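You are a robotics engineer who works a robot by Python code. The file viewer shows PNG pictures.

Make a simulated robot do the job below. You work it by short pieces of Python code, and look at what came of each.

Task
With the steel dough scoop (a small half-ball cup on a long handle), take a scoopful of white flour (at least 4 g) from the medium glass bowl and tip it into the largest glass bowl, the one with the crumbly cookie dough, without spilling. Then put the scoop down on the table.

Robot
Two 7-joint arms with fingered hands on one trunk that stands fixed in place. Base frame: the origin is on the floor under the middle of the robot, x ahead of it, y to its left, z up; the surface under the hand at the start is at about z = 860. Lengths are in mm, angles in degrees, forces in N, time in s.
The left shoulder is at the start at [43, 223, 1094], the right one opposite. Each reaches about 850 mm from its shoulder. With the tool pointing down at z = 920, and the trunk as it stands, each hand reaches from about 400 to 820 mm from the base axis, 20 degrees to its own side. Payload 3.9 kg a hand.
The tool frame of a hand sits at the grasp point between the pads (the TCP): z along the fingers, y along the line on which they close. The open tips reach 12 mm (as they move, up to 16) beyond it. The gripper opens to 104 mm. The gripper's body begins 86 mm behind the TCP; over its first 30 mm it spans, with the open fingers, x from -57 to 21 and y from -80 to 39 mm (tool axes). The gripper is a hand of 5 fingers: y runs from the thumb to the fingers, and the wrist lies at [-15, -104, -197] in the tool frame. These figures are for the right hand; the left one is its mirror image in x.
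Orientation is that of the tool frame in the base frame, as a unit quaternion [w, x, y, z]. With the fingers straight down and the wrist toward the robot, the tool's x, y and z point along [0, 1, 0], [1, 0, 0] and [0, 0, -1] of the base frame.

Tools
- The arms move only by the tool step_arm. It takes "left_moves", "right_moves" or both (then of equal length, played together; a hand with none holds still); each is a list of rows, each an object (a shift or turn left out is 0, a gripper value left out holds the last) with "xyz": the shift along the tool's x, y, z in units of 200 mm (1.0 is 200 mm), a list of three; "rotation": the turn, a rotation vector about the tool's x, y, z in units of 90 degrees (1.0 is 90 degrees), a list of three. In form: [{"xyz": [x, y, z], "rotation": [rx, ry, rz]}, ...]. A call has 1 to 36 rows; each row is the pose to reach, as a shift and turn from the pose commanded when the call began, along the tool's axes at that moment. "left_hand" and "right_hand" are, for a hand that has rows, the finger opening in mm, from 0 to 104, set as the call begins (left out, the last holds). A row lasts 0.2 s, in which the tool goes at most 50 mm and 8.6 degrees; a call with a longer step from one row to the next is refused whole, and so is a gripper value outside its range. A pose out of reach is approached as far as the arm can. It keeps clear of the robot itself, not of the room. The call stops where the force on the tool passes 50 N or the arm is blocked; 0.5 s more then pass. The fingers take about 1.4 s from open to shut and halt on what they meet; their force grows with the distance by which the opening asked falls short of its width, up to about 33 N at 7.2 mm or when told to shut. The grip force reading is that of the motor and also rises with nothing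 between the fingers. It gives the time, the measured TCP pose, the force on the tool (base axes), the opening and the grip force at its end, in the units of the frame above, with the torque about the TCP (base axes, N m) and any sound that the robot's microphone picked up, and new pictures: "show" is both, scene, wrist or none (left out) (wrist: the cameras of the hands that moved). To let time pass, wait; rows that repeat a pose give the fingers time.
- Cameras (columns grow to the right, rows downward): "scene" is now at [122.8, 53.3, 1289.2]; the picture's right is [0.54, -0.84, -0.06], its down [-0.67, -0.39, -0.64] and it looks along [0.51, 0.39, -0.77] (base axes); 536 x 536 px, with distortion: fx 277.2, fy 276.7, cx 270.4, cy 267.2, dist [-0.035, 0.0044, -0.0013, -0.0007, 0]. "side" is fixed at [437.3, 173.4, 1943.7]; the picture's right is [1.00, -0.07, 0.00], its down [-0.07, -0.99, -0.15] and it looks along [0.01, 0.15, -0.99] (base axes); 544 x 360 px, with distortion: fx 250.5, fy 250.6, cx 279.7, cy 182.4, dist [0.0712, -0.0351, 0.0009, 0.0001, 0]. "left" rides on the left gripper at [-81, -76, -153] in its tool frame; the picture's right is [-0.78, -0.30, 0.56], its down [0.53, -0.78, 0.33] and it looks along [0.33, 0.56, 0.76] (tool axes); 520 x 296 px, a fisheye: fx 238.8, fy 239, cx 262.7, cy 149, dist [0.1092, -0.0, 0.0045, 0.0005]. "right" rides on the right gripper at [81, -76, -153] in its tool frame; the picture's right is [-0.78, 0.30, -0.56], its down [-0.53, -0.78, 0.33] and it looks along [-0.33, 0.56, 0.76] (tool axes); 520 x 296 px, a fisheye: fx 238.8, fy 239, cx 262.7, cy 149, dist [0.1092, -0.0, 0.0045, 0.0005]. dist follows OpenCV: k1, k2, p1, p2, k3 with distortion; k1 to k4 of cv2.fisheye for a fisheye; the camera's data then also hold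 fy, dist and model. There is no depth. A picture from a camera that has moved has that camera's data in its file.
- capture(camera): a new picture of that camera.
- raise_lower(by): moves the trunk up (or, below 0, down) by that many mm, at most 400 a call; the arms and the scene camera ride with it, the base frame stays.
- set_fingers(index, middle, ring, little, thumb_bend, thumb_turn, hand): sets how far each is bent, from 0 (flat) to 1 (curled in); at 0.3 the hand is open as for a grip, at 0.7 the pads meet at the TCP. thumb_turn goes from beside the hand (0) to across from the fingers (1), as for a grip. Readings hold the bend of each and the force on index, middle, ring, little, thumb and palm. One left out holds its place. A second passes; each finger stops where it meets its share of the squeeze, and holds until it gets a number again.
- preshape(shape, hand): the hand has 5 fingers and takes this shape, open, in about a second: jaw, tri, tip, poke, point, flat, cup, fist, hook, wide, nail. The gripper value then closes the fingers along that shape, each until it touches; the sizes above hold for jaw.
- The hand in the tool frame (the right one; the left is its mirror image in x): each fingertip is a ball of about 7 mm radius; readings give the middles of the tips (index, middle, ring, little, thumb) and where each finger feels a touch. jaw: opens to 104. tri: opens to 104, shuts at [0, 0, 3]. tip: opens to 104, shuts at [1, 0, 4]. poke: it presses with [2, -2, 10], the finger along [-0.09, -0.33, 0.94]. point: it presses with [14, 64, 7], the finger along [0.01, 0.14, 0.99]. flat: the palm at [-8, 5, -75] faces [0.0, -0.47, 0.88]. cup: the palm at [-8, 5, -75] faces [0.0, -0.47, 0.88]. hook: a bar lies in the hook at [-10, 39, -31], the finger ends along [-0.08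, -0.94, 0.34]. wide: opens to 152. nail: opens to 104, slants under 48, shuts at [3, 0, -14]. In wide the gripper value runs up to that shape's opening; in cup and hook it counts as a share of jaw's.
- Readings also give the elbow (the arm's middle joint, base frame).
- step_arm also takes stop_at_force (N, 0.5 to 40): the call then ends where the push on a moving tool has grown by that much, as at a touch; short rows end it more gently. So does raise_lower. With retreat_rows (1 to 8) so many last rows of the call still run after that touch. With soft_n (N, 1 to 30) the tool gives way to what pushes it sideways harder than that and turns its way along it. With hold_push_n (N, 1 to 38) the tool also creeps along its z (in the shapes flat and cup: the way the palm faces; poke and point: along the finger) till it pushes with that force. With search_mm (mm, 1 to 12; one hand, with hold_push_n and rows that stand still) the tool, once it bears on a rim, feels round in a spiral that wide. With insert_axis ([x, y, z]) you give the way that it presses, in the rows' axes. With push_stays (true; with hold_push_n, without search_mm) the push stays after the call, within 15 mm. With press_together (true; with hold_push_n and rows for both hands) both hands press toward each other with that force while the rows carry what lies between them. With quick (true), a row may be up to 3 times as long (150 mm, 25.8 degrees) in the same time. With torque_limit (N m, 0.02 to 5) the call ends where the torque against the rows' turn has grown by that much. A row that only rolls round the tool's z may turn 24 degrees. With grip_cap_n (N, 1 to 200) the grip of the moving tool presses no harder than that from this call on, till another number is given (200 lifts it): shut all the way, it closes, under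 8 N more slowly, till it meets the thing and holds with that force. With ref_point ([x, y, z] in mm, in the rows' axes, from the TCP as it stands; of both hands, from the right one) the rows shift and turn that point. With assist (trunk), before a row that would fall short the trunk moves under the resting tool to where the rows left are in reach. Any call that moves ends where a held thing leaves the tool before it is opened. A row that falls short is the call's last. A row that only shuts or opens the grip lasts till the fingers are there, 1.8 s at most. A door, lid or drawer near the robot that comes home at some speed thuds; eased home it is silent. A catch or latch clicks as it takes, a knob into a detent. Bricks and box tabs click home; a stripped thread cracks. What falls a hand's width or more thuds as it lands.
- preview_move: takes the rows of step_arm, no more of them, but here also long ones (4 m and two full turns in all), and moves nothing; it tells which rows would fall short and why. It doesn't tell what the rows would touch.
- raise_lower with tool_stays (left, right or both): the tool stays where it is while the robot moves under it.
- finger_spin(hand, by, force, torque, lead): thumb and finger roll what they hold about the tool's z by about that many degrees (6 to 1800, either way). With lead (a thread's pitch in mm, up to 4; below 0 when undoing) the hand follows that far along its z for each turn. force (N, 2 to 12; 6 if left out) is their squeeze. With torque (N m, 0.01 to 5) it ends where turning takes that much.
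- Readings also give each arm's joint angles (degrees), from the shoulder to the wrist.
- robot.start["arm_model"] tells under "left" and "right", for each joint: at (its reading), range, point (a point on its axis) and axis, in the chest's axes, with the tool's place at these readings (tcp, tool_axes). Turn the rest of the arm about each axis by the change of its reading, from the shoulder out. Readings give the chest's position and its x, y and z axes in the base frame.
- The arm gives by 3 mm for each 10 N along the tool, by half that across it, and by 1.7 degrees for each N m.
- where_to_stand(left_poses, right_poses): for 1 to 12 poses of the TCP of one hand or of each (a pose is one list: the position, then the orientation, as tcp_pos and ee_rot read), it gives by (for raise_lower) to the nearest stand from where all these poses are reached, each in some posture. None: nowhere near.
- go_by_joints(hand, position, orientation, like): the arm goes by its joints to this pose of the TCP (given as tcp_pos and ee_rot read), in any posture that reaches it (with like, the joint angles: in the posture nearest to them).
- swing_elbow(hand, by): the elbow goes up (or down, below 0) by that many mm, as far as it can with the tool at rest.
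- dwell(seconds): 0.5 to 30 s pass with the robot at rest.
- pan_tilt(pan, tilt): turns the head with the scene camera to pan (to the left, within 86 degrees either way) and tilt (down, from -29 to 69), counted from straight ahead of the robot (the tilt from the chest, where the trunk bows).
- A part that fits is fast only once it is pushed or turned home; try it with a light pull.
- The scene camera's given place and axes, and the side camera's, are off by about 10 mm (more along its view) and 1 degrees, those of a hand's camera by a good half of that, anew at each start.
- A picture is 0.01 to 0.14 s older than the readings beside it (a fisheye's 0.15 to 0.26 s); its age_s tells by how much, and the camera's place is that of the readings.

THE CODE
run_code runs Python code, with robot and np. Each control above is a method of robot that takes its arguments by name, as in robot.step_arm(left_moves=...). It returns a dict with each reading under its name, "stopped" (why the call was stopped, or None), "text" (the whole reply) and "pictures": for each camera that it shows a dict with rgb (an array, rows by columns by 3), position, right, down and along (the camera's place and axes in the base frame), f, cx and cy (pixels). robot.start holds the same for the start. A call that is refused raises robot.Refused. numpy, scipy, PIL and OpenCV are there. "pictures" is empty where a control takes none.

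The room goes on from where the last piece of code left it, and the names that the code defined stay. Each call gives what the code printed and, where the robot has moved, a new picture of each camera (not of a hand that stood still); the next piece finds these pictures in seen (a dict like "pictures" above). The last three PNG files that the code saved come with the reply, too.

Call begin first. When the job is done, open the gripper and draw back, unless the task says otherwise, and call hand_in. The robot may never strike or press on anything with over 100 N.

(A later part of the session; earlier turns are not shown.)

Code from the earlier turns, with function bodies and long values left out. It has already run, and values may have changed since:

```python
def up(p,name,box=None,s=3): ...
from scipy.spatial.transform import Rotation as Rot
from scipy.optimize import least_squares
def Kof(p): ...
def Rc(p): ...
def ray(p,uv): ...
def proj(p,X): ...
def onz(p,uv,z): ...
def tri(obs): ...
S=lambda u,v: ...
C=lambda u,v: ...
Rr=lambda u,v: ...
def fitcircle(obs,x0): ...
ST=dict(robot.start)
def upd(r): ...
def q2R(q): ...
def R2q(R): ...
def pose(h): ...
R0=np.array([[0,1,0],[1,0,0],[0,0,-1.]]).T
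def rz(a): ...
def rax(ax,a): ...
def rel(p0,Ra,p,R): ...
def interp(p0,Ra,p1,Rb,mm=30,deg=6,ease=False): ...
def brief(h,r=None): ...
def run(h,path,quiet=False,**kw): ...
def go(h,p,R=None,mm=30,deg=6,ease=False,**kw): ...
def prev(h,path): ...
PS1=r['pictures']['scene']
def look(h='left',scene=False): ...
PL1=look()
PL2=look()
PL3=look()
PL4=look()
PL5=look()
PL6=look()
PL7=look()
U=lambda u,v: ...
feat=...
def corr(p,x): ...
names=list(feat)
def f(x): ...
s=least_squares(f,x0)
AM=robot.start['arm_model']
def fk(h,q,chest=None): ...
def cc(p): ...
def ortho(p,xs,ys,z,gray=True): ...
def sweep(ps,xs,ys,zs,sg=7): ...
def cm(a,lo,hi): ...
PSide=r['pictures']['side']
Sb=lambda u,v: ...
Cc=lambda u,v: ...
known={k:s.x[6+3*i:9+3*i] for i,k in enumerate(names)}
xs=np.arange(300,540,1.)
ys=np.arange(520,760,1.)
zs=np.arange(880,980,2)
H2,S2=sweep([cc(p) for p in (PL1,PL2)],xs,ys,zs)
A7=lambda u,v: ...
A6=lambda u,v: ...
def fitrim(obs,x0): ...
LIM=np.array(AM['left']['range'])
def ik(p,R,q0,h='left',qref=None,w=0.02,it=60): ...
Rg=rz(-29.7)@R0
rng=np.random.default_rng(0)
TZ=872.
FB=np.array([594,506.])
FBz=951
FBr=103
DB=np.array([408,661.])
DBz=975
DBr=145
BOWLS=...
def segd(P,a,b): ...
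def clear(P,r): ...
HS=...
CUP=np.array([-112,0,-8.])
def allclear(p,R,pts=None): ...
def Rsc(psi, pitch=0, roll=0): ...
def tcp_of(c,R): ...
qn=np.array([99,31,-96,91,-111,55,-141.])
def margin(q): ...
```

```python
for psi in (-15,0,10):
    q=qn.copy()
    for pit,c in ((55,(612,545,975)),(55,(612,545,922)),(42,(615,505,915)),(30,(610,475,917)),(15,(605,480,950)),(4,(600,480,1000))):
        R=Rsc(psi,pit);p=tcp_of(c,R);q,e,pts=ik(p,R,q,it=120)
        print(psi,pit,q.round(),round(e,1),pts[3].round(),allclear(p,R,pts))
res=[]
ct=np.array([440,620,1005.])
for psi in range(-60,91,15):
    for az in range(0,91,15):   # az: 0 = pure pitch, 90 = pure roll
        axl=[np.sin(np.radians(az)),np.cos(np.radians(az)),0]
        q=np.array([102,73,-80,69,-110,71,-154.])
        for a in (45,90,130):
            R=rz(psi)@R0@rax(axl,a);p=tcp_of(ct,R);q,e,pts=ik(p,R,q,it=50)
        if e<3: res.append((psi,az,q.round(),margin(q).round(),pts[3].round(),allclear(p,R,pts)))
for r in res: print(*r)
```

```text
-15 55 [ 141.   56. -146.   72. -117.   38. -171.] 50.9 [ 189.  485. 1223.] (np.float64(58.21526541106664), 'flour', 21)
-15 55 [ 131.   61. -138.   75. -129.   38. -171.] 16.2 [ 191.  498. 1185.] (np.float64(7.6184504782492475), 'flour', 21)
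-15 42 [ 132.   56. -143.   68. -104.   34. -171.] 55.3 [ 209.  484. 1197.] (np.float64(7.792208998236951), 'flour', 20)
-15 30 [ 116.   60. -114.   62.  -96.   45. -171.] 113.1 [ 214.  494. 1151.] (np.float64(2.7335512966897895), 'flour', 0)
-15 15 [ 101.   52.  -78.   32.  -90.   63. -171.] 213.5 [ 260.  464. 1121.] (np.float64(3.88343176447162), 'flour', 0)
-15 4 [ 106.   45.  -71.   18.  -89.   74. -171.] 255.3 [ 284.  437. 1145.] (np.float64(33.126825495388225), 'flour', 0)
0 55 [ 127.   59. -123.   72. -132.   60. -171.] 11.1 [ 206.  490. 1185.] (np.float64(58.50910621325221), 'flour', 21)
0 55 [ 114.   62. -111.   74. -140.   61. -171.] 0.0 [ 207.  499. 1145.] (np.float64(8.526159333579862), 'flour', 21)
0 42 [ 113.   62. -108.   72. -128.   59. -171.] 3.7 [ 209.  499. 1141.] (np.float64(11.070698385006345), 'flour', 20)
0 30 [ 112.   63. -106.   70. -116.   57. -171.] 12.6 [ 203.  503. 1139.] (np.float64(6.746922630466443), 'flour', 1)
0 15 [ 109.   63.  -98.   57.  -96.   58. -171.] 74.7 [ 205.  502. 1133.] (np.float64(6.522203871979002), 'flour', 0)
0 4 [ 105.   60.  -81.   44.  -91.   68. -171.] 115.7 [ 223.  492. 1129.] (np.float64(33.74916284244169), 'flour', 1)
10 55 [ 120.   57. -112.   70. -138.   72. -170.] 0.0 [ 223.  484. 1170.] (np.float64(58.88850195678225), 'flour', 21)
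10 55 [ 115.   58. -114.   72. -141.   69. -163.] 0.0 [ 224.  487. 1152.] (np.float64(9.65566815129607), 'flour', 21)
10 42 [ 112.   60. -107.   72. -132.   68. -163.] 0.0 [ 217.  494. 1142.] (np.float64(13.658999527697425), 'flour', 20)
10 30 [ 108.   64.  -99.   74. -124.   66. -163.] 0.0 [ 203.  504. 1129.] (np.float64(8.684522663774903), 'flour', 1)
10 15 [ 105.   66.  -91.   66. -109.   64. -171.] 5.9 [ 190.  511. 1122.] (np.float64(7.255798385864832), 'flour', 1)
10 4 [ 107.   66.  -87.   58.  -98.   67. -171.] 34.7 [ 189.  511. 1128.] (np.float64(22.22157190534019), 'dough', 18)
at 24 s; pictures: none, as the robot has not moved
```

```python
qf=np.array([99,31,-96,91,69,-55,39.])
for psi in (0,10):
    q=qf.copy()
    for pit,c in ((55,(612,545,975)),(55,(612,545,922)),(42,(615,505,915)),(30,(610,475,917)),(15,(605,480,950)),(4,(600,480,1000))):
        R=Rsc(psi,pit);p=tcp_of(c,R);q,e,pts=ik(p,R,q,it=120)
        print(psi,pit,q.round(),round(e,1),pts[3].round(),allclear(p,R,pts))
res=[]
ct=np.array([440,620,1005.])
for psi in range(-60,91,15):
    for az in range(0,91,15):   # az: 0 = pure pitch, 90 = pure roll
        axl=[np.sin(np.radians(az)),np.cos(np.radians(az)),0]
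        q=np.array([102,73,-80,69,70,-71,26.])
        for a in (45,90,130):
            R=rz(psi)@R0@rax(axl,a);p=tcp_of(ct,R);q,e,pts=ik(p,R,q,it=60)
        if e<25: res.append((psi,az,q.round(),round(e,1),margin(q).round(),pts[3].round(),allclear(p,R,pts)))
for r in res: print(*r)
```

```text
0 55 [ 91.  60. -64.  72.  29. -73. -10.] 0.0 [ 222.  494. 1091.] (np.float64(58.50910621325221), 'flour', 21)
0 55 [ 79.  60. -55.  74.  23. -70.  -8.] 0.0 [ 217.  494. 1056.] (np.float64(8.526159333579862), 'flour', 21)
0 42 [ 78.  59. -52.  72.  34. -71.  -7.] 0.0 [ 221.  491. 1053.] (np.float64(11.070698385006345), 'flour', 20)
0 30 [ 77.  59. -48.  70.  44. -72.  -6.] 0.0 [ 217.  493. 1051.] (np.float64(6.746922630466443), 'flour', 1)
0 15 [ 80.  58. -44.  58.  58. -73. -14.] 0.0 [ 223.  491. 1062.] (np.float64(6.522203871979002), 'flour', 0)
0 4 [ 87.  56. -41.  46.  64. -78. -20.] 0.0 [ 238.  483. 1083.] (np.float64(33.74916284244169), 'flour', 1)
10 55 [ 93.  57. -67.  70.  24. -81.  -3.] 0.0 [ 237.  483. 1095.] (np.float64(58.88850195678225), 'flour', 21)
10 55 [ 81.  57. -57.  72.  18. -79.  -1.] 0.0 [ 233.  483. 1057.] (np.float64(9.65566815129607), 'flour', 21)
10 42 [ 79.  57. -53.  72.  28. -79.   2.] 0.0 [ 229.  485. 1053.] (np.float64(13.658999527697425), 'flour', 20)
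10 30 [ 77.  60. -51.  74.  39. -78.   6.] 0.0 [ 216.  494. 1053.] (np.float64(8.684522663774903), 'flour', 1)
10 15 [ 79.  62. -47.  66.  54. -75.   1.] 0.0 [ 206.  502. 1063.] (np.float64(7.255798385864832), 'flour', 1)
10 4 [ 84.  62. -45.  58.  63. -78.  -3.] 0.0 [ 209.  501. 1077.] (np.float64(22.22157190534019), 'dough', 18)
-60 15 [ 157.  138. -135.  121.  -39.    0.  -31.] 0.0 9.0 [-58. 451. 889.] (np.float64(-40.93548051229425), 'table', 35)
-60 30 [ 55.  95. -70. 124. -37. -67. -16.] 0.0 20.0 [  38.  547. 1112.] (np.float64(2.815103321095336), 'dough', 17)
-60 45 [ 59.  74. -63. 111. -24. -85. -50.] 0.0 30.0 [ 133.  530. 1042.] (np.float64(20.701521073547696), 'honey', 16)
-60 60 [ 70.  58. -69.  85. -20. -98. -65.] 0.0 17.0 [ 216.  487. 1021.] (np.float64(5.110480009633896), 'flour', 15)
-60 75 [  79.   41.  -75.   46.  -14. -100.  -72.] 0.0 15.0 [ 292.  420. 1026.] (np.float64(-19.127889663611974), 'flour', 16)
-45 0 [ 152.  137. -132.  115.   21.   18.  -76.] 0.0 10.0 [-76. 454. 903.] (np.float64(-33.534238576434646), 'empty', 17)
-45 15 [ 62. 102. -82. 125. -53. -66.   8.] 0.0 19.0 [   5.  544. 1128.] (np.float64(-6.866260080509363), 'dough', 17)
-45 30 [ 54.  82. -62. 118. -30. -81. -33.] 0.0 26.0 [  95.  541. 1064.] (np.float64(15.102219313368977), 'dough', 17)
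-45 45 [ 65.  64. -64.  97. -24. -95. -56.] 0.0 20.0 [ 185.  505. 1022.] (np.float64(20.7275752254872), 'honey', 16)
-45 60 [  76.   49.  -71.   64.  -19. -101.  -65.] 0.0 14.0 [ 261.  452. 1023.] (np.float64(-3.826327247497815), 'flour', 16)
-30 0 [ 71. 106. -95. 122. -69. -67.  31.] 0.0 22.0 [ -21.  540. 1128.] (np.float64(-18.161966353417824), 'dough', 17)
-30 15 [ 51.  90. -65. 122. -40. -79. -12.] 0.0 22.0 [  61.  547. 1093.] (np.float64(5.861791925613659), 'dough', 17)
-30 30 [ 59.  70. -61. 106. -30. -91. -44.] 0.0 24.0 [ 151.  521. 1028.] (np.float64(19.74514275209694), 'honey', 16)
-30 45 [  70.   54.  -66.   79.  -26. -101.  -58.] 0.0 14.0 [ 232.  475. 1017.] (np.float64(17.36131114063886), 'flour', 16)
-15 0 [ 52.  96. -74. 123. -53. -81.  10.] 0.0 21.0 [  36.  547. 1114.] (np.float64(-5.148065956666443), 'dough', 17)
-15 15 [ 52.  77. -59. 114. -37. -89. -28.] 0.0 26.0 [ 116.  534. 1043.] (np.float64(11.71514614876871), 'honey', 16)
-15 30 [ 64.  60. -61.  91. -32. -99. -49.] 0.0 16.0 [ 201.  493. 1010.] (np.float64(21.701191535840877), 'honey', 16)
-15 45 [  77.   45.  -69.   55.  -26. -103.  -57.] 0.0 12.0 [ 277.  436. 1024.] (np.float64(-14.365928967278428), 'flour', 17)
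0 0 [ 47.  84. -60. 118. -46. -90.  -9.] 0.0 25.0 [  85.  543. 1064.] (np.float64(6.633967665066876), 'dough', 17)
0 15 [ 56.  65. -56. 101. -39. -97. -38.] 0.0 18.0 [ 168.  509. 1008.] (np.float64(10.206044362330019), 'honey', 16)
0 30 [  70.   50.  -62.   71.  -35. -103.  -51.] 0.0 12.0 [ 246.  460. 1008.] (np.float64(0.44219294987343005), 'flour', 17)
0 45 [ 85.  30. -75.  18. -22. -97. -52.] 8.6 16.0 [ 332.  366. 1047.] (np.float64(-10.961118807068853), 'flour', 17)
15 0 [ 48.  70. -54. 108. -47. -96. -24.] 0.0 19.0 [ 135.  522. 1014.] (np.float64(-7.191047021238219), 'honey', 16)
15 15 [  61.   55.  -56.   84.  -44. -102.  -44.] 0.0 13.0 [216. 477. 992.] (np.float64(16.655572276344557), 'flour', 17)
15 30 [  78.   40.  -66.   45.  -35. -104.  -48.] 0.0 11.0 [ 295.  416. 1024.] (np.float64(-33.0739225337171), 'flour', 17)
30 0 [  52.   59.  -50.   93.  -53. -100.  -34.] 0.0 15.0 [184. 491. 981.] (np.float64(-6.488269839940763), 'honey', 16)
30 15 [  69.   46.  -58.   62.  -46. -105.  -45.] 0.0 10.0 [262. 442. 998.] (np.float64(-25.85233250467013), 'flour', 17)
45 0 [  57.   47.  -45.   75.  -61. -101.  -40.] 0.0 14.0 [231. 451. 962.] (np.float64(-19.69861174277471), 'nuts', 35)
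45 15 [  81.   33.  -67.   27.  -41. -104.  -37.] 0.0 11.0 [ 319.  383. 1030.] (np.float64(-6.451579566568462), 'flour', 17)
60 0 [  70.   41.  -57.   50.  -56. -107.  -36.] 0.0 8.0 [281. 420. 995.] (np.float64(-25.423432273076692), 'flour', 16)
75 0 [  88.   30. -110.   18.   -6. -111.  -23.] 20.1 4.0 [ 332.  366. 1049.] (np.float64(-8.652240639345962), 'flour', 16)
at 24 s; pictures: none, as the robot has not moved
```

```python
go('left',[500,330,1090],rz(-15)@R0)
go('left',[430,430,1090],rz(-10)@R0)
q0=np.array(ST['left_joint angles'])
pt=np.array([480,330,1090.]);Rt=rz(-15)@R0
q1,e,pts=ik(pt,Rt,[95,70,-70,100,70,-70,20],qref=np.array([95,70,-65,100,70,-70,20]),it=200);print(q1,e,pts[3])
for t in np.linspace(0,1,6):
    p,R,pts,_=fk('left',q0+(q1-q0)*t);print(p.round(),pts[3].round(),allclear(p,R,pts))
```

```text
left t 26.8 stop None p [ 502.4  326.2 1089.4] x [0.26 0.96 0.  ] z [ 0.  0. -1.] F [0.5, -0.1, 0.0] T [0.02, 0.01, 0.01] w 103.7 g 0.1 J [-38.2, 114.4, 66.6, 100.5, 99.1, -69.9, 19.2] elb [153.3, 515.2, 1200.1]
left t 28.3 stop None p [ 426.4  434.4 1089.5] x [ 0.17  0.99 -0.01] z [ 0.   -0.01 -1.  ] F [-0.7, 0.4, 0.3] T [0.01, -0.02, 0.02] w 103.7 g 0.1 J [-27.8, 95.6, 65.9, 104.1, 96.3, -82.9, 11.0] elb [73.7, 545.2, 1137.7]
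[102.32  68.52 -62.07 104.18  87.35 -87.45  20.79] 0.008323326945971692 [ 174.21  519.16 1124.51]
[ 425.  431. 1093.] [  74.  545. 1138.] (np.float64(108.63617862982898), 'dough', 18)
[ 412.  457. 1077.] [  57.  548. 1112.] (np.float64(83.63880954889687), 'dough', 18)
[ 418.  450. 1057.] [  66.  548. 1083.] (np.float64(60.96414435744792), 'dough', 18)
[ 440.  415. 1049.] [  98.  542. 1068.] (np.float64(70.1573989952934), 'dough', 18)
[ 464.  368. 1061.] [ 141.  532. 1081.] (np.float64(89.27902580925485), 'empty', 35)
[ 480.  330. 1090.] [ 174.  519. 1125.] (np.float64(126.67392895001578), 'nuts', 32)
at 28 s; pictures: scene, left, side
```

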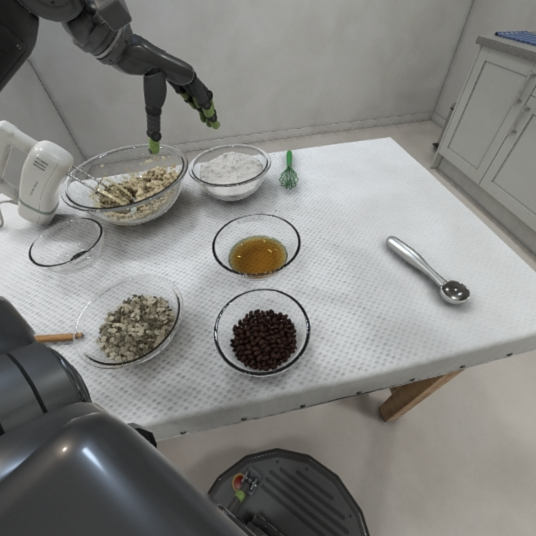

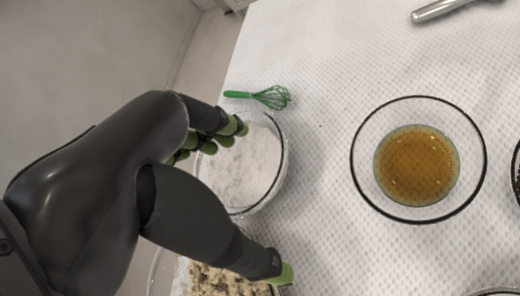

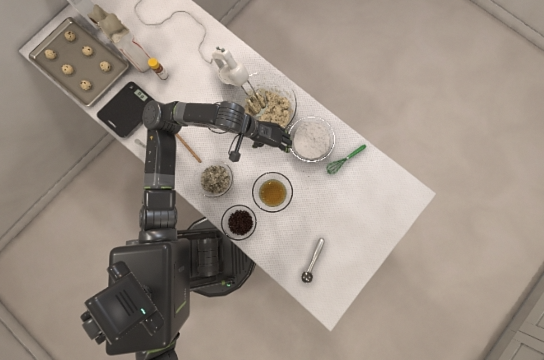

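```python
r=upd(robot.go_by_joints(hand='left',position=[float(v) for v in pt],orientation=R2q(Rt),like=[float(v) for v in q1]));brief('left')
if ST['left_joint angles'][0]>60:
    go('left',[560,150,1020],Rg)
    go('left',[582,50,960],Rg); PL8=look()
    up(PL8,'a.png',None,2.5)
```

```text
left t 33.0 stop None p [ 479.4  329.9 1089.5] x [ 0.26  0.97 -0.01] z [-0.   -0.01 -1.  ] F [0.3, 0.7, -0.3] T [0.03, 0.0, 0.03] w 103.7 g 0.0 J [-8.9, 120.3, 33.9, 103.5, 112.8, -60.5, 15.6] elb [111.0, 501.9, 1243.5]
at 33 s; pictures: scene, left, side
```

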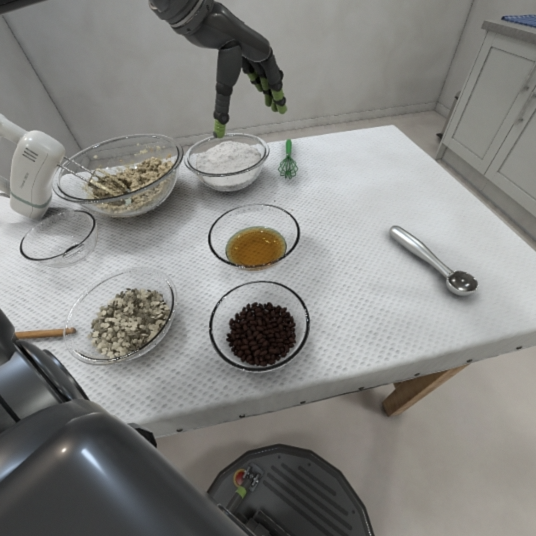

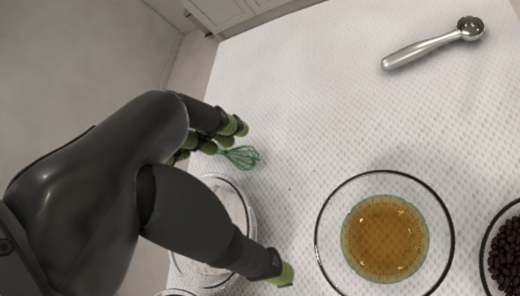

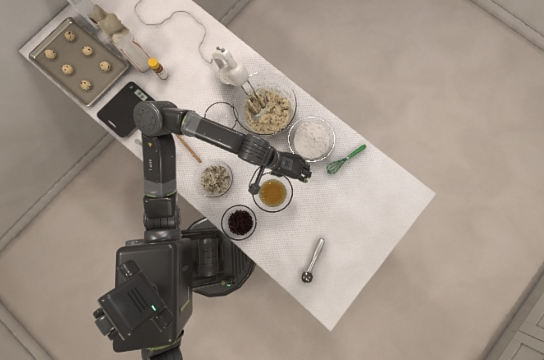

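```python
print(r['text'])
```

```text
time_s: 33.0
left_tcp_pos: [479.4, 329.9, 1089.5]
left_ee_rot: [0.001, 0.793, 0.609, -0.003]
left_wrist_force: [0.3, 0.7, -0.3]
left_torque: [0.03, 0.0, 0.03]
left_gripper_width: 103.7
left_grasp_force: 0.0
left_shape: jaw
left_bend: [0.3, 0.3, 0.3, 0.3, 0.3, 0.97]
left_finger forces: [0.1, 0.0, 0.0, 0.1, 0.0, 0.0]
left_fingertips: [[-5.8, 57.2, 3.2], [11.9, 58.8, 3.7], [27.2, 60.2, 0.3], [43.5, 57.3, -18.5], [0.1, -59.3, 2.4]]
left_joint angles: [-8.9, 120.3, 33.9, 103.5, 112.8, -60.5, 15.6]
left_elbow: [111.0, 501.9, 1243.5]
right_tcp_pos: [399.9, -298.5, 1097.0]
right_ee_rot: [0.0, 0.707, 0.708, 0.001]
right_wrist_force: [0.3, -0.2, 0.0]
right_torque: [0.02, 0.02, -0.01]
right_gripper_width: 103.7
right_grasp_force: 0.1
right_shape: jaw
right_bend: [0.3, 0.3, 0.3, 0.3, 0.3, 0.97]
right_finger forces: [0.0, 0.1, 0.0, 0.1, 0.1, 0.0]
right_fingertips: [[5.4, 58.2, 2.5], [-11.2, 59.4, 4.0], [-28.1, 58.7, 0.0], [-43.3, 57.5, -18.6], [0.4, -59.2, 1.8]]
right_joint angles: [142.3, 73.0, -94.7, 122.3, -86.6, 91.1, -130.8]
right_elbow: [126.7, -530.3, 1161.5]
trunk travel left (down, up): [-219.0, 172.0]
chest position: [7.9, -1.7, 1086.3]
chest axes: [[0.9917, 0.0, -0.1287], [0.0, 1.0, 0.0], [0.1287, 0.0, 0.9917]]
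head pan, tilt: [33.1, 44.8]
at 33 s; pictures: none, as the robot has not moved
```

```python
pt=np.array([570,10,1040.])
q1,e,pts=ik(pt,Rg,qf,qref=np.array([105,30,-90,90,75,-65,35]),it=200);print(q1,e,pts[3])
q0=np.array(ST['left_joint angles'])
for t in np.linspace(0,1,6):
    p,R,pts,_=fk('left',q0+(q1-q0)*t);print(p.round(),pts[3].round(),allclear(p,R,pts))
prev('left',[(pt,Rg)])
try:
    r=upd(robot.go_by_joints(hand='left',position=[float(v) for v in pt],orientation=R2q(Rg),like=[float(v) for v in q1]));brief('left')
except robot.Refused as ex: print('refused',ex)
```

```text
[113.33  23.82 -84.88  86.22  82.89 -71.67  36.09] 0.006705653789258777 [ 342.72  332.63 1168.84]
[ 480.  325. 1092.] [ 112.  496. 1246.] (np.float64(140.03940186995013), 'flour', 18)
[ 464.  436. 1059.] [  57.  540. 1151.] (np.float64(65.84715784263531), 'dough', 18)
[493. 413. 991.] [  92.  542. 1050.] (np.float64(4.45449744253688), 'flour', 18)
[550. 282. 969.] [ 192.  504. 1008.] (np.float64(19.110295689602466), 'empty', 35)
[574. 121. 999.] [ 297.  430. 1055.] (np.float64(72.92045290818027), 'nuts', 34)
[ 570.   10. 1040.] [ 343.  333. 1169.] (np.float64(130.9154562220239), 'nuts', 31)
left hand would fall short: row 1 (row 1: joint 1, 2 at its end (1 is at the shoulder); short by 62.0 mm and 3.0 degrees; another posture of the arm reaches the last pose; with assist the robot looks for a place from which the rows are in reach)
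left fingertips at the last pose, as now bent (base frame): [[618.0, -24.0, 1036.0], [627.0, -9.0, 1035.0], [637.0, 5.0, 1039.0], [641.0, 19.0, 1058.0], [519.0, 40.0, 1037.0]]
left t 38.4 stop None p [ 569.8    9.5 1041.3] x [ 0.5   0.87 -0.  ] z [-0. -0. -1.] F [1.3, -0.7, -0.4] T [0.0, 0.01, 0.0] w 103.7 g 0.0 J [113.1, 23.5, -85.3, 86.0, 83.0, -71.2, 36.2] elb [340.0, 336.8, 1169.2]
at 38 s; pictures: scene, left, side
```

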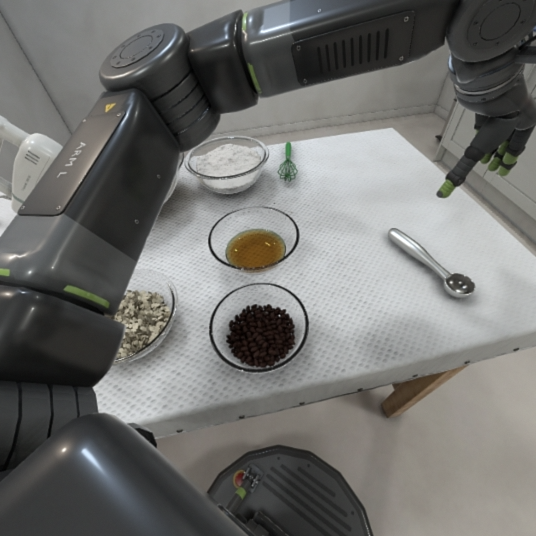

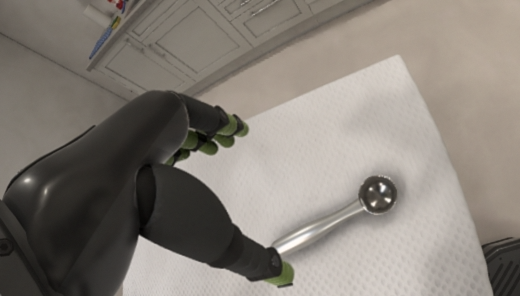

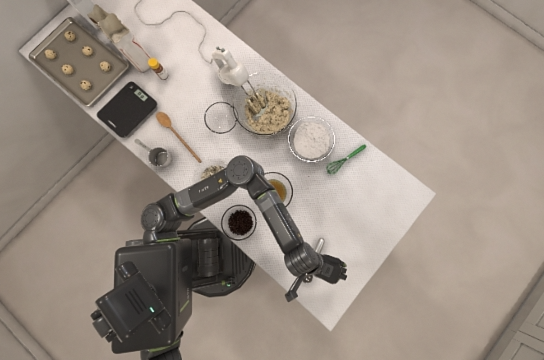

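```python
print([k for k in r.keys() if k not in robot.start])
def sidecmp(name='a.png',box=(130,30,400,300),s=2.6):
    n=robot.capture(camera='side')['pictures']['side']
    a=PSide['rgb'].astype(float);b=n['rgb'].astype(float)
    d=np.clip(128+2*(b-a),0,255)
    x0,y0,x1,y1=box
    up(np.hstack([b[y0:y1,x0:x1],d[y0:y1,x0:x1]]),name,None,s);return n
sidecmp()
PL8=look()
go('left',[600,-10,950],rz(-10)@R0); PL9=look()
go('left',[582,50,930],Rg,left_hand=60); PL10=look()
up(PL9,'b.png',None,2.5);up(PL10,'c.png',None,2.5)
```

```text
[]
left t 40.6 stop None p [600.  -10.8 946.4] x [0.18 0.98 0.01] z [ 0.    0.01 -1.  ] F [0.3, 0.2, -0.1] T [-0.03, 0.06, 0.02] w 103.7 g 0.0 J [108.0, 16.0, -94.1, 83.2, 68.0, -71.1, 62.1] elb [361.5, 296.1, 1142.8]
left t 42.4 stop None p [580.3  50.3 929.6] x [ 0.49  0.87 -0.01] z [-0.   -0.01 -1.  ] F [-0.1, 1.0, 0.2] T [-0.02, -0.01, 0.02] w 55.7 g 0.2 J [103.9, 30.9, -92.2, 92.5, 74.7, -59.9, 37.6] elb [333.4, 372.3, 1119.9]
at 43 s; pictures: scene, left, side, a.png, b.png, c.png
```

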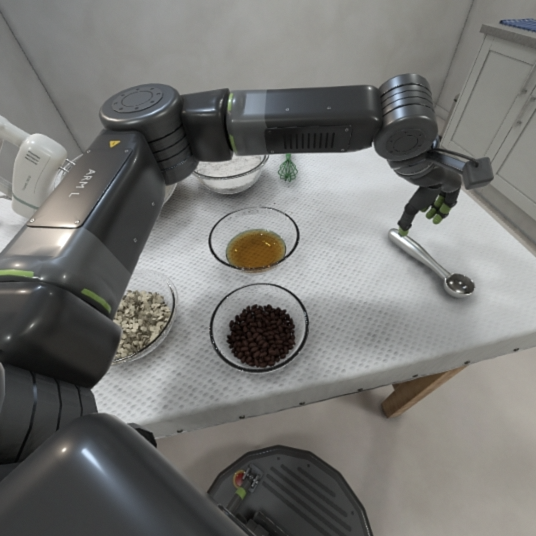

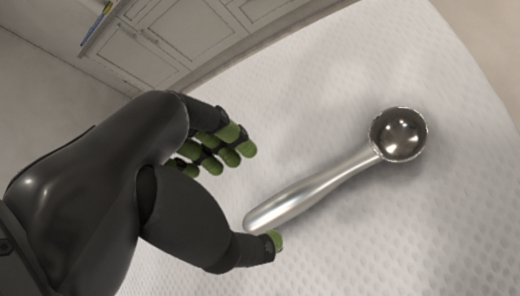

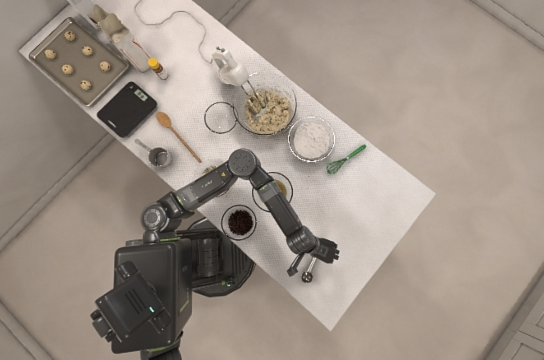

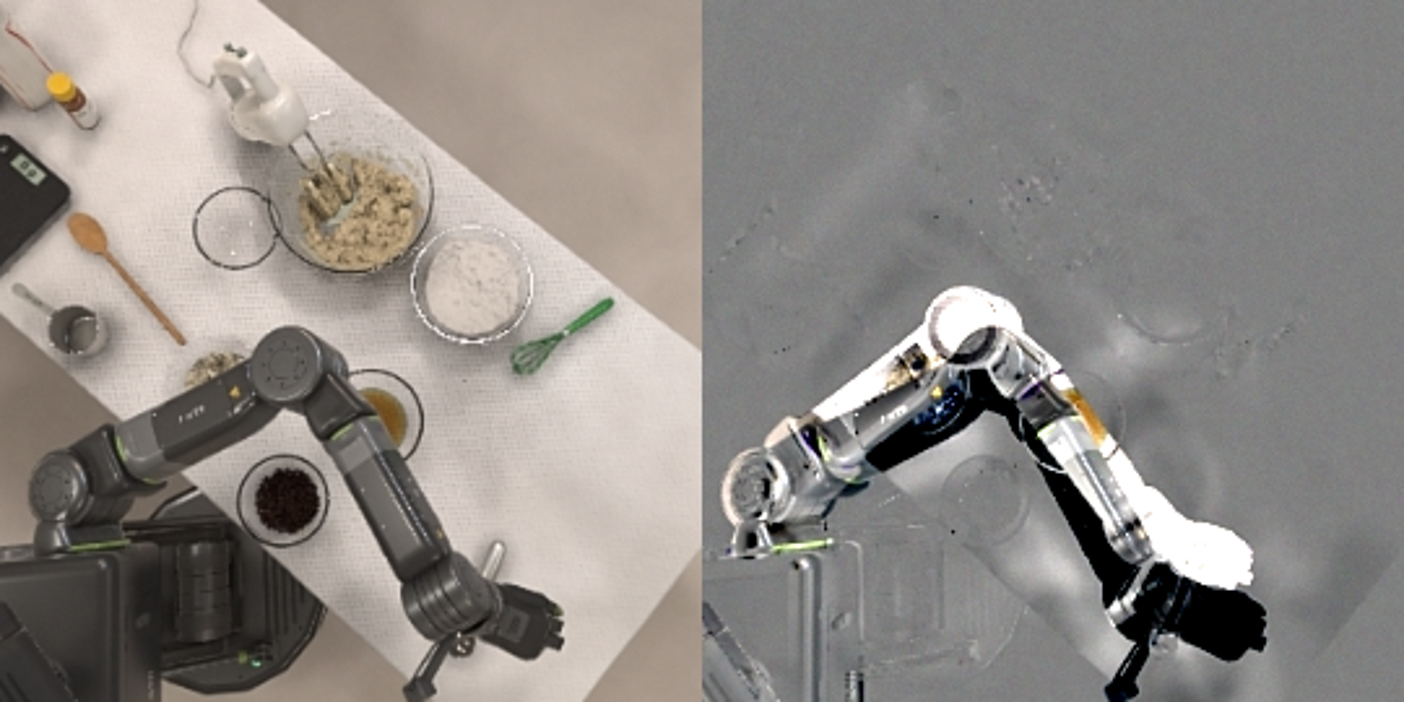

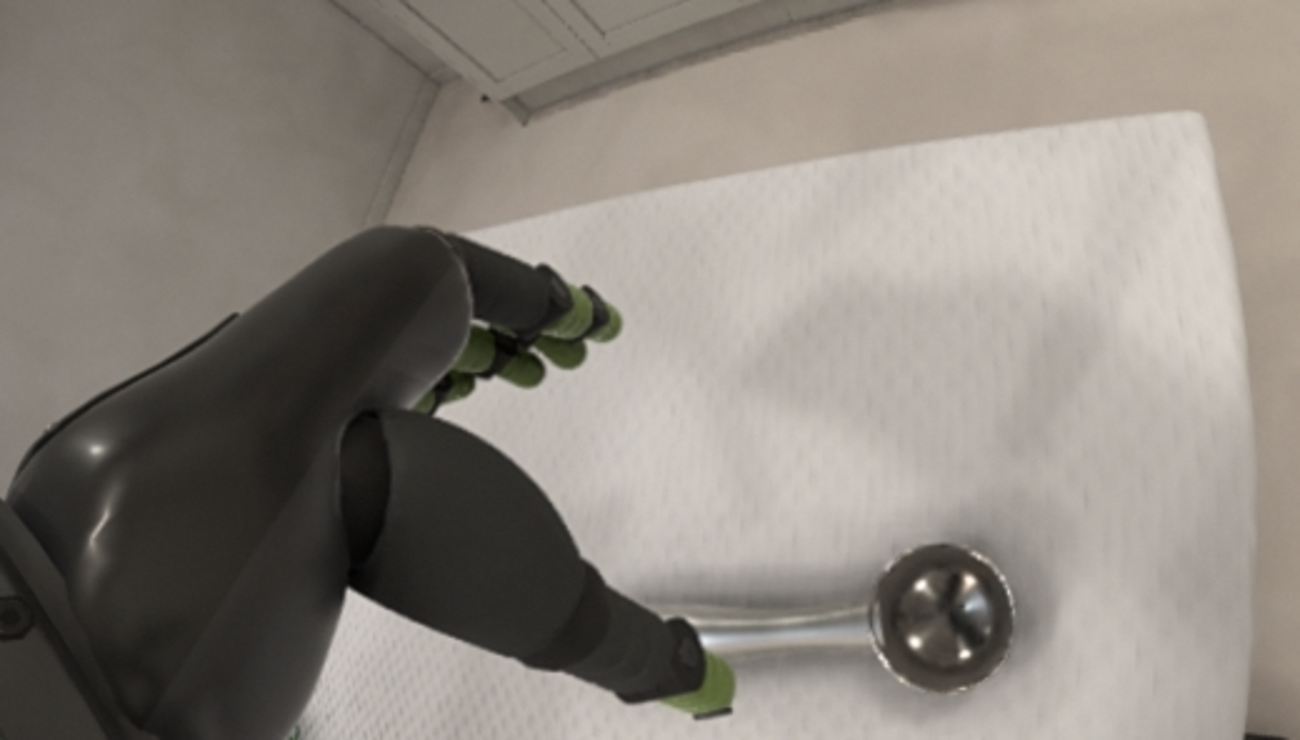

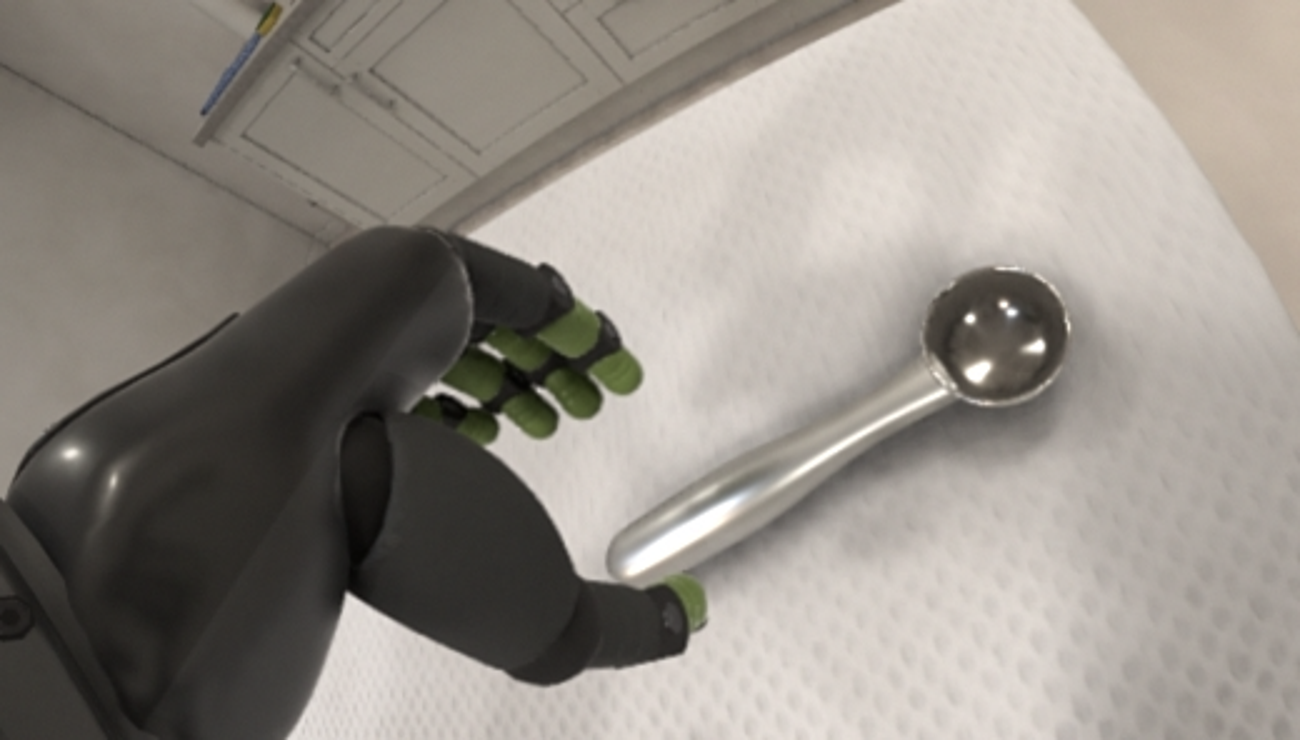

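```python
print(ST['left_fingertips'])
feat['cup']=[(PL6,U(1098,194)),(PL7,U(1030,314)),(PL8,(378,194.5)),(PL9,U(944,617)),(PL10,U(996,336))]
feat['hend']=[(PL5,U(1213,264)),(PL6,U(845,367)),(PL7,U(712,511)),(PL10,U(635,557))]
feat['corner']=[(PL8,(399,54.5)),(PL9,U(1202,111))]
names=list(feat)
tips=[(PL10,np.array(ST['left_fingertips'][0]),U(622,374)),(PL10,np.array(ST['left_fingertips'][1]),U(582,399)),(PL10,np.array(ST['left_fingertips'][2]),U(540,421))]
def f(x):
    r=[]
    for i,k in enumerate(names):
        for p,uv in feat[k]: r+=list((proj(corr(p,x),x[6+3*i:9+3*i])[0]-uv)/0.9)
    for p,t,uv in tips: r+=list((proj(corr(p,x),p['tcp'][0]+p['tcp'][1]@t)[0]-uv)/2.5)
    return np.r_[r,x[:3]/4,x[3:6]/0.6]
x0=np.r_[np.zeros(6),np.concatenate([tri(feat[k])[0] for k in names])]
s=least_squares(f,x0); print(s.x[:6],np.sqrt(np.mean(s.fun**2)),s.fun[-12:]);XC=s.x[:6]
known={k:s.x[6+3*i:9+3*i] for i,k in enumerate(names)}
for k in names: print(k,known[k])
ax=known['hend']-known['cup'];ax[2]=0;ax/=np.linalg.norm(ax);print(ax,np.degrees(np.arctan2(-ax[0],ax[1])),known['cup']+112*ax)
```

```text
[[-5.8, 35.1, 4.3], [11.6, 37.0, 3.8], [26.8, 37.6, 0.2], [41.6, 39.5, -12.2], [-0.2, -32.5, 3.5]]
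[ 3.71  2.36 15.84  0.06  0.57 -0.16] 0.724155545788417 [ 0.78  1.1   0.45  0.68  0.8   0.08  0.93  0.59  3.96  0.09  0.94 -0.26]
red [577.88 362.34 859.63]
yel [569.79 308.94 859.11]
fer [750.08 428.3  877.85]
wend [831.27 475.92 868.86]
dk [635.65 339.78 855.13]
hend [602.87  87.04 871.03]
cup [527.54 -48.05 877.92]
corner [ 587.8  -230.35  892.43]
[0.49 0.87 0.  ] -29.14740254267829 [582.09  49.76 877.92]
at 43 s; pictures: none, as the robot has not moved
```

```python
Rg=rz(-29.2)@R0
G=np.array([582.5,50.5,0])
go('left',G+[0,0,895],Rg,mm=15,stop_at_force=4)
PL11=look();up(PL11,'a.png',None,2.5)
r=go('left',G+[0,0,864],Rg,mm=3,stop_at_force=3)
print(ST['left_finger forces'],ST['left_fingertips'])
PL12=look();up(PL12,'b.png',None,2.5)
```

```text
left t 44.7 stop None p [583.7  52.5 894.9] x [ 0.49  0.87 -0.  ] z [-0. -0. -1.] F [-0.4, -0.2, 0.8] T [-0.01, -0.03, 0.0] w 59.3 g 0.1 J [100.6, 30.8, -93.4, 92.7, 70.6, -57.8, 39.3] elb [335.6, 373.8, 1102.1]
left t 48.0 stop stopped in row 11 (left hand): the force on the tool changed by as much as was asked; the commanded pose now lies on the row's line, as far along as the tool got p [583.2  49.8 870.4] x [0.49 0.87 0.  ] z [ 0.  0. -1.] F [0.9, -0.9, 1.6] T [-0.01, -0.01, 0.03] w 59.2 g 0.0 J [97.9, 30.4, -94.0, 92.3, 67.7, -56.0, 40.4] elb [337.4, 372.0, 1090.0]
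[0.0, 1.0, 0.0, 0.1, 0.0, 0.0] [[-6.3, 36.5, 4.5], [11.1, 38.1, 3.9], [26.8, 37.6, 0.2], [42.6, 38.6, -12.8], [-0.1, -38.7, 3.1]]
at 49 s; pictures: scene, left, side, a.png, b.png
```

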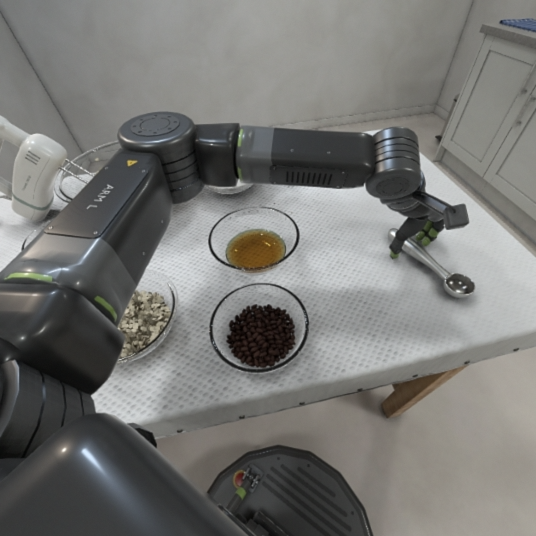

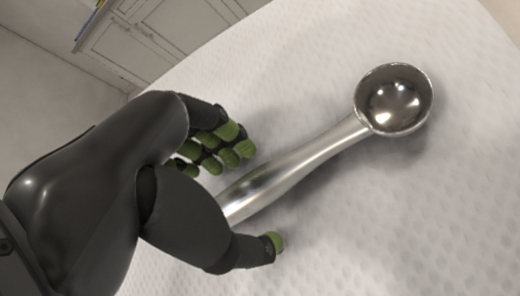

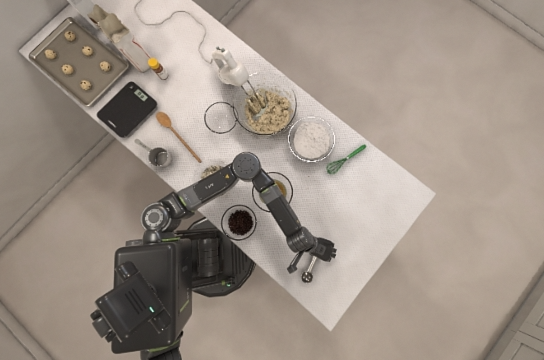

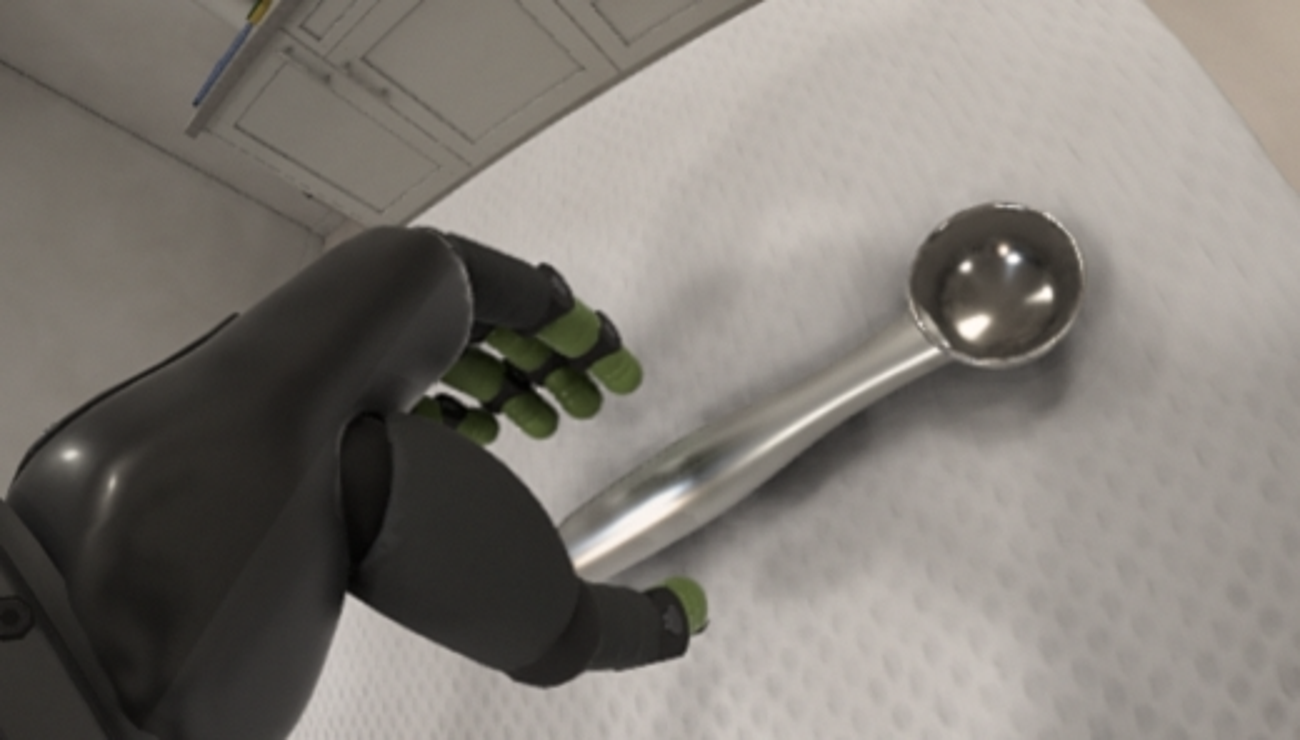

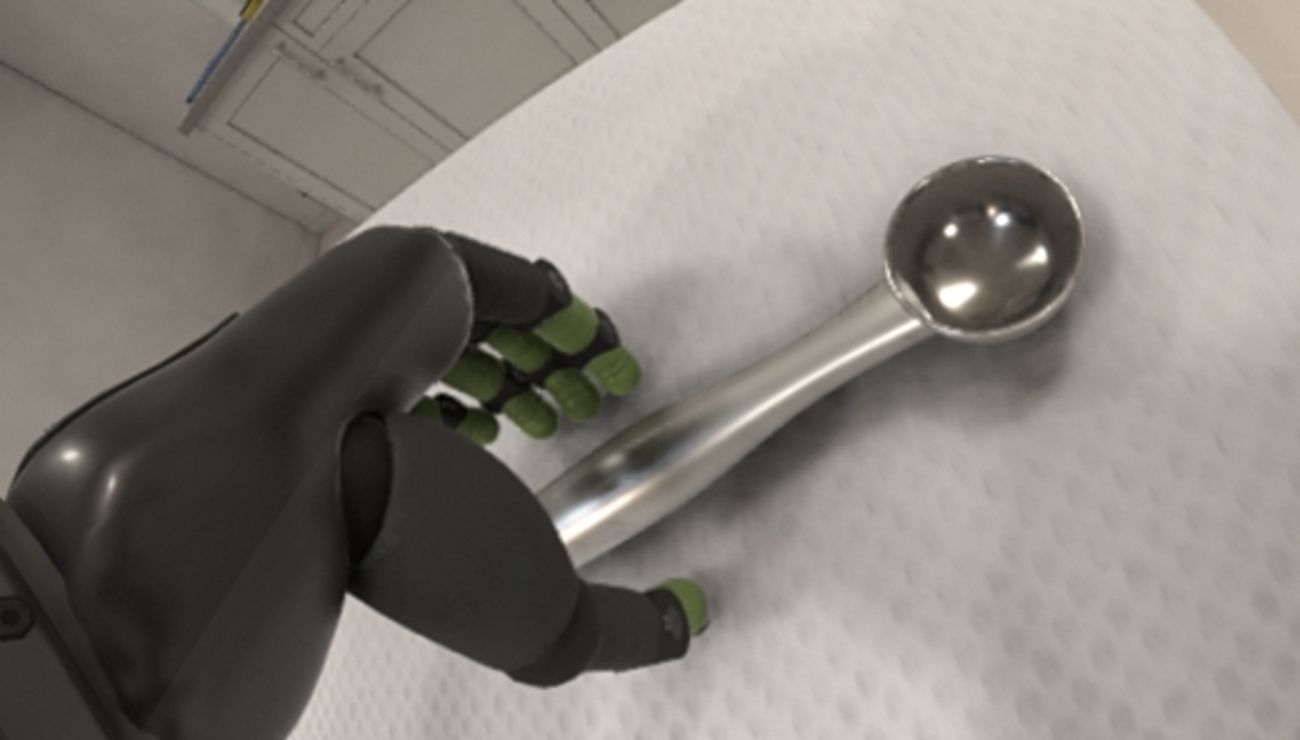

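```python
TZ=859.
feat['cup']+=[(PL11,U(997,283)),(PL12,U(985,247))]
del feat['corner']; names=list(feat)
def f(x):
    r=[]
    for i,k in enumerate(names):
        for p,uv in feat[k]: r+=list((proj(corr(p,x),x[6+3*i:9+3*i])[0]-uv)/1.0)
        if k in('red','yel'): r.append((x[8+3*i]-860)/1.0)
    for p,t,uv in tips: r+=list((proj(corr(p,x),p['tcp'][0]+p['tcp'][1]@t)[0]-uv)/2.5)
    return np.r_[r,x[:3]/8,x[3:6]/0.6]
x0=np.r_[XC,np.concatenate([known[k] for k in names])]
s=least_squares(f,x0); XC=s.x[:6];print(XC,np.sqrt(np.mean(s.fun**2)))
known={k:s.x[6+3*i:9+3*i] for i,k in enumerate(names)};print(known)
p,R=PL12['tcp']
for a,b in [((620,430),(680,510)),((760,360),(795,425)),((880,285),(925,338))]:
    A=onz(cc(PL12),U(*a),872);B=onz(cc(PL12),U(*b),872);print(R.T@(A-p),R.T@(B-p))
print(R.T@(onz(cc(PL12),U(985,247),882)-p))
r=upd(robot.step_arm(left_moves=[{'xyz':[0,0,-1.5/200]}]*2));brief('left')
r=upd(robot.step_arm(left_moves=[{'xyz':[0,0,0]}]*4,left_hand=34));brief('left')
PL13=look();up(PL13,'a.png',None,2.5)
```

```text
[ 4.52  3.22 16.72 -0.03  0.69 -0.17] 0.6191794155180834
{'red': array([577.64, 362.8 , 859.75]), 'yel': array([569.49, 309.52, 859.7 ]), 'fer': array([750.24, 428.69, 876.27]), 'wend': array([831.52, 476.37, 867.02]), 'dk': array([635.49, 340.15, 854.55]), 'hend': array([603.29,  87.28, 869.95]), 'cup': array([528.01, -47.79, 876.03])}
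[-1.18 15.44 -1.6 ] [-10.89 -16.41  -1.6 ]
[-48.55   9.34  -1.6 ] [-48.97 -12.25  -1.6 ]
[-85.68   8.27  -1.6 ] [-87.17 -10.98  -1.6 ]
[-109.66   -4.78  -11.6 ]
left t 49.0 stop None p [583.7  48.7 872.3] x [ 0.49  0.87 -0.  ] z [-0. -0. -1.] F [1.0, -0.3, 0.2] T [0.0, -0.03, -0.04] w 58.7 g 0.0 J [98.0, 30.4, -94.0, 92.3, 67.9, -56.2, 40.3] elb [337.1, 371.5, 1089.3]
left t 50.8 stop None p [583.7  48.5 872.5] x [ 0.49  0.87 -0.  ] z [-0. -0. -1.] F [-0.3, -1.0, -1.5] T [-0.01, -0.02, 0.0] w 33.6 g 0.0 J [98.1, 30.4, -94.0, 92.3, 67.9, -56.2, 40.3] elb [337.1, 371.5, 1089.3]
at 51 s; pictures: scene, left, side, a.png
```

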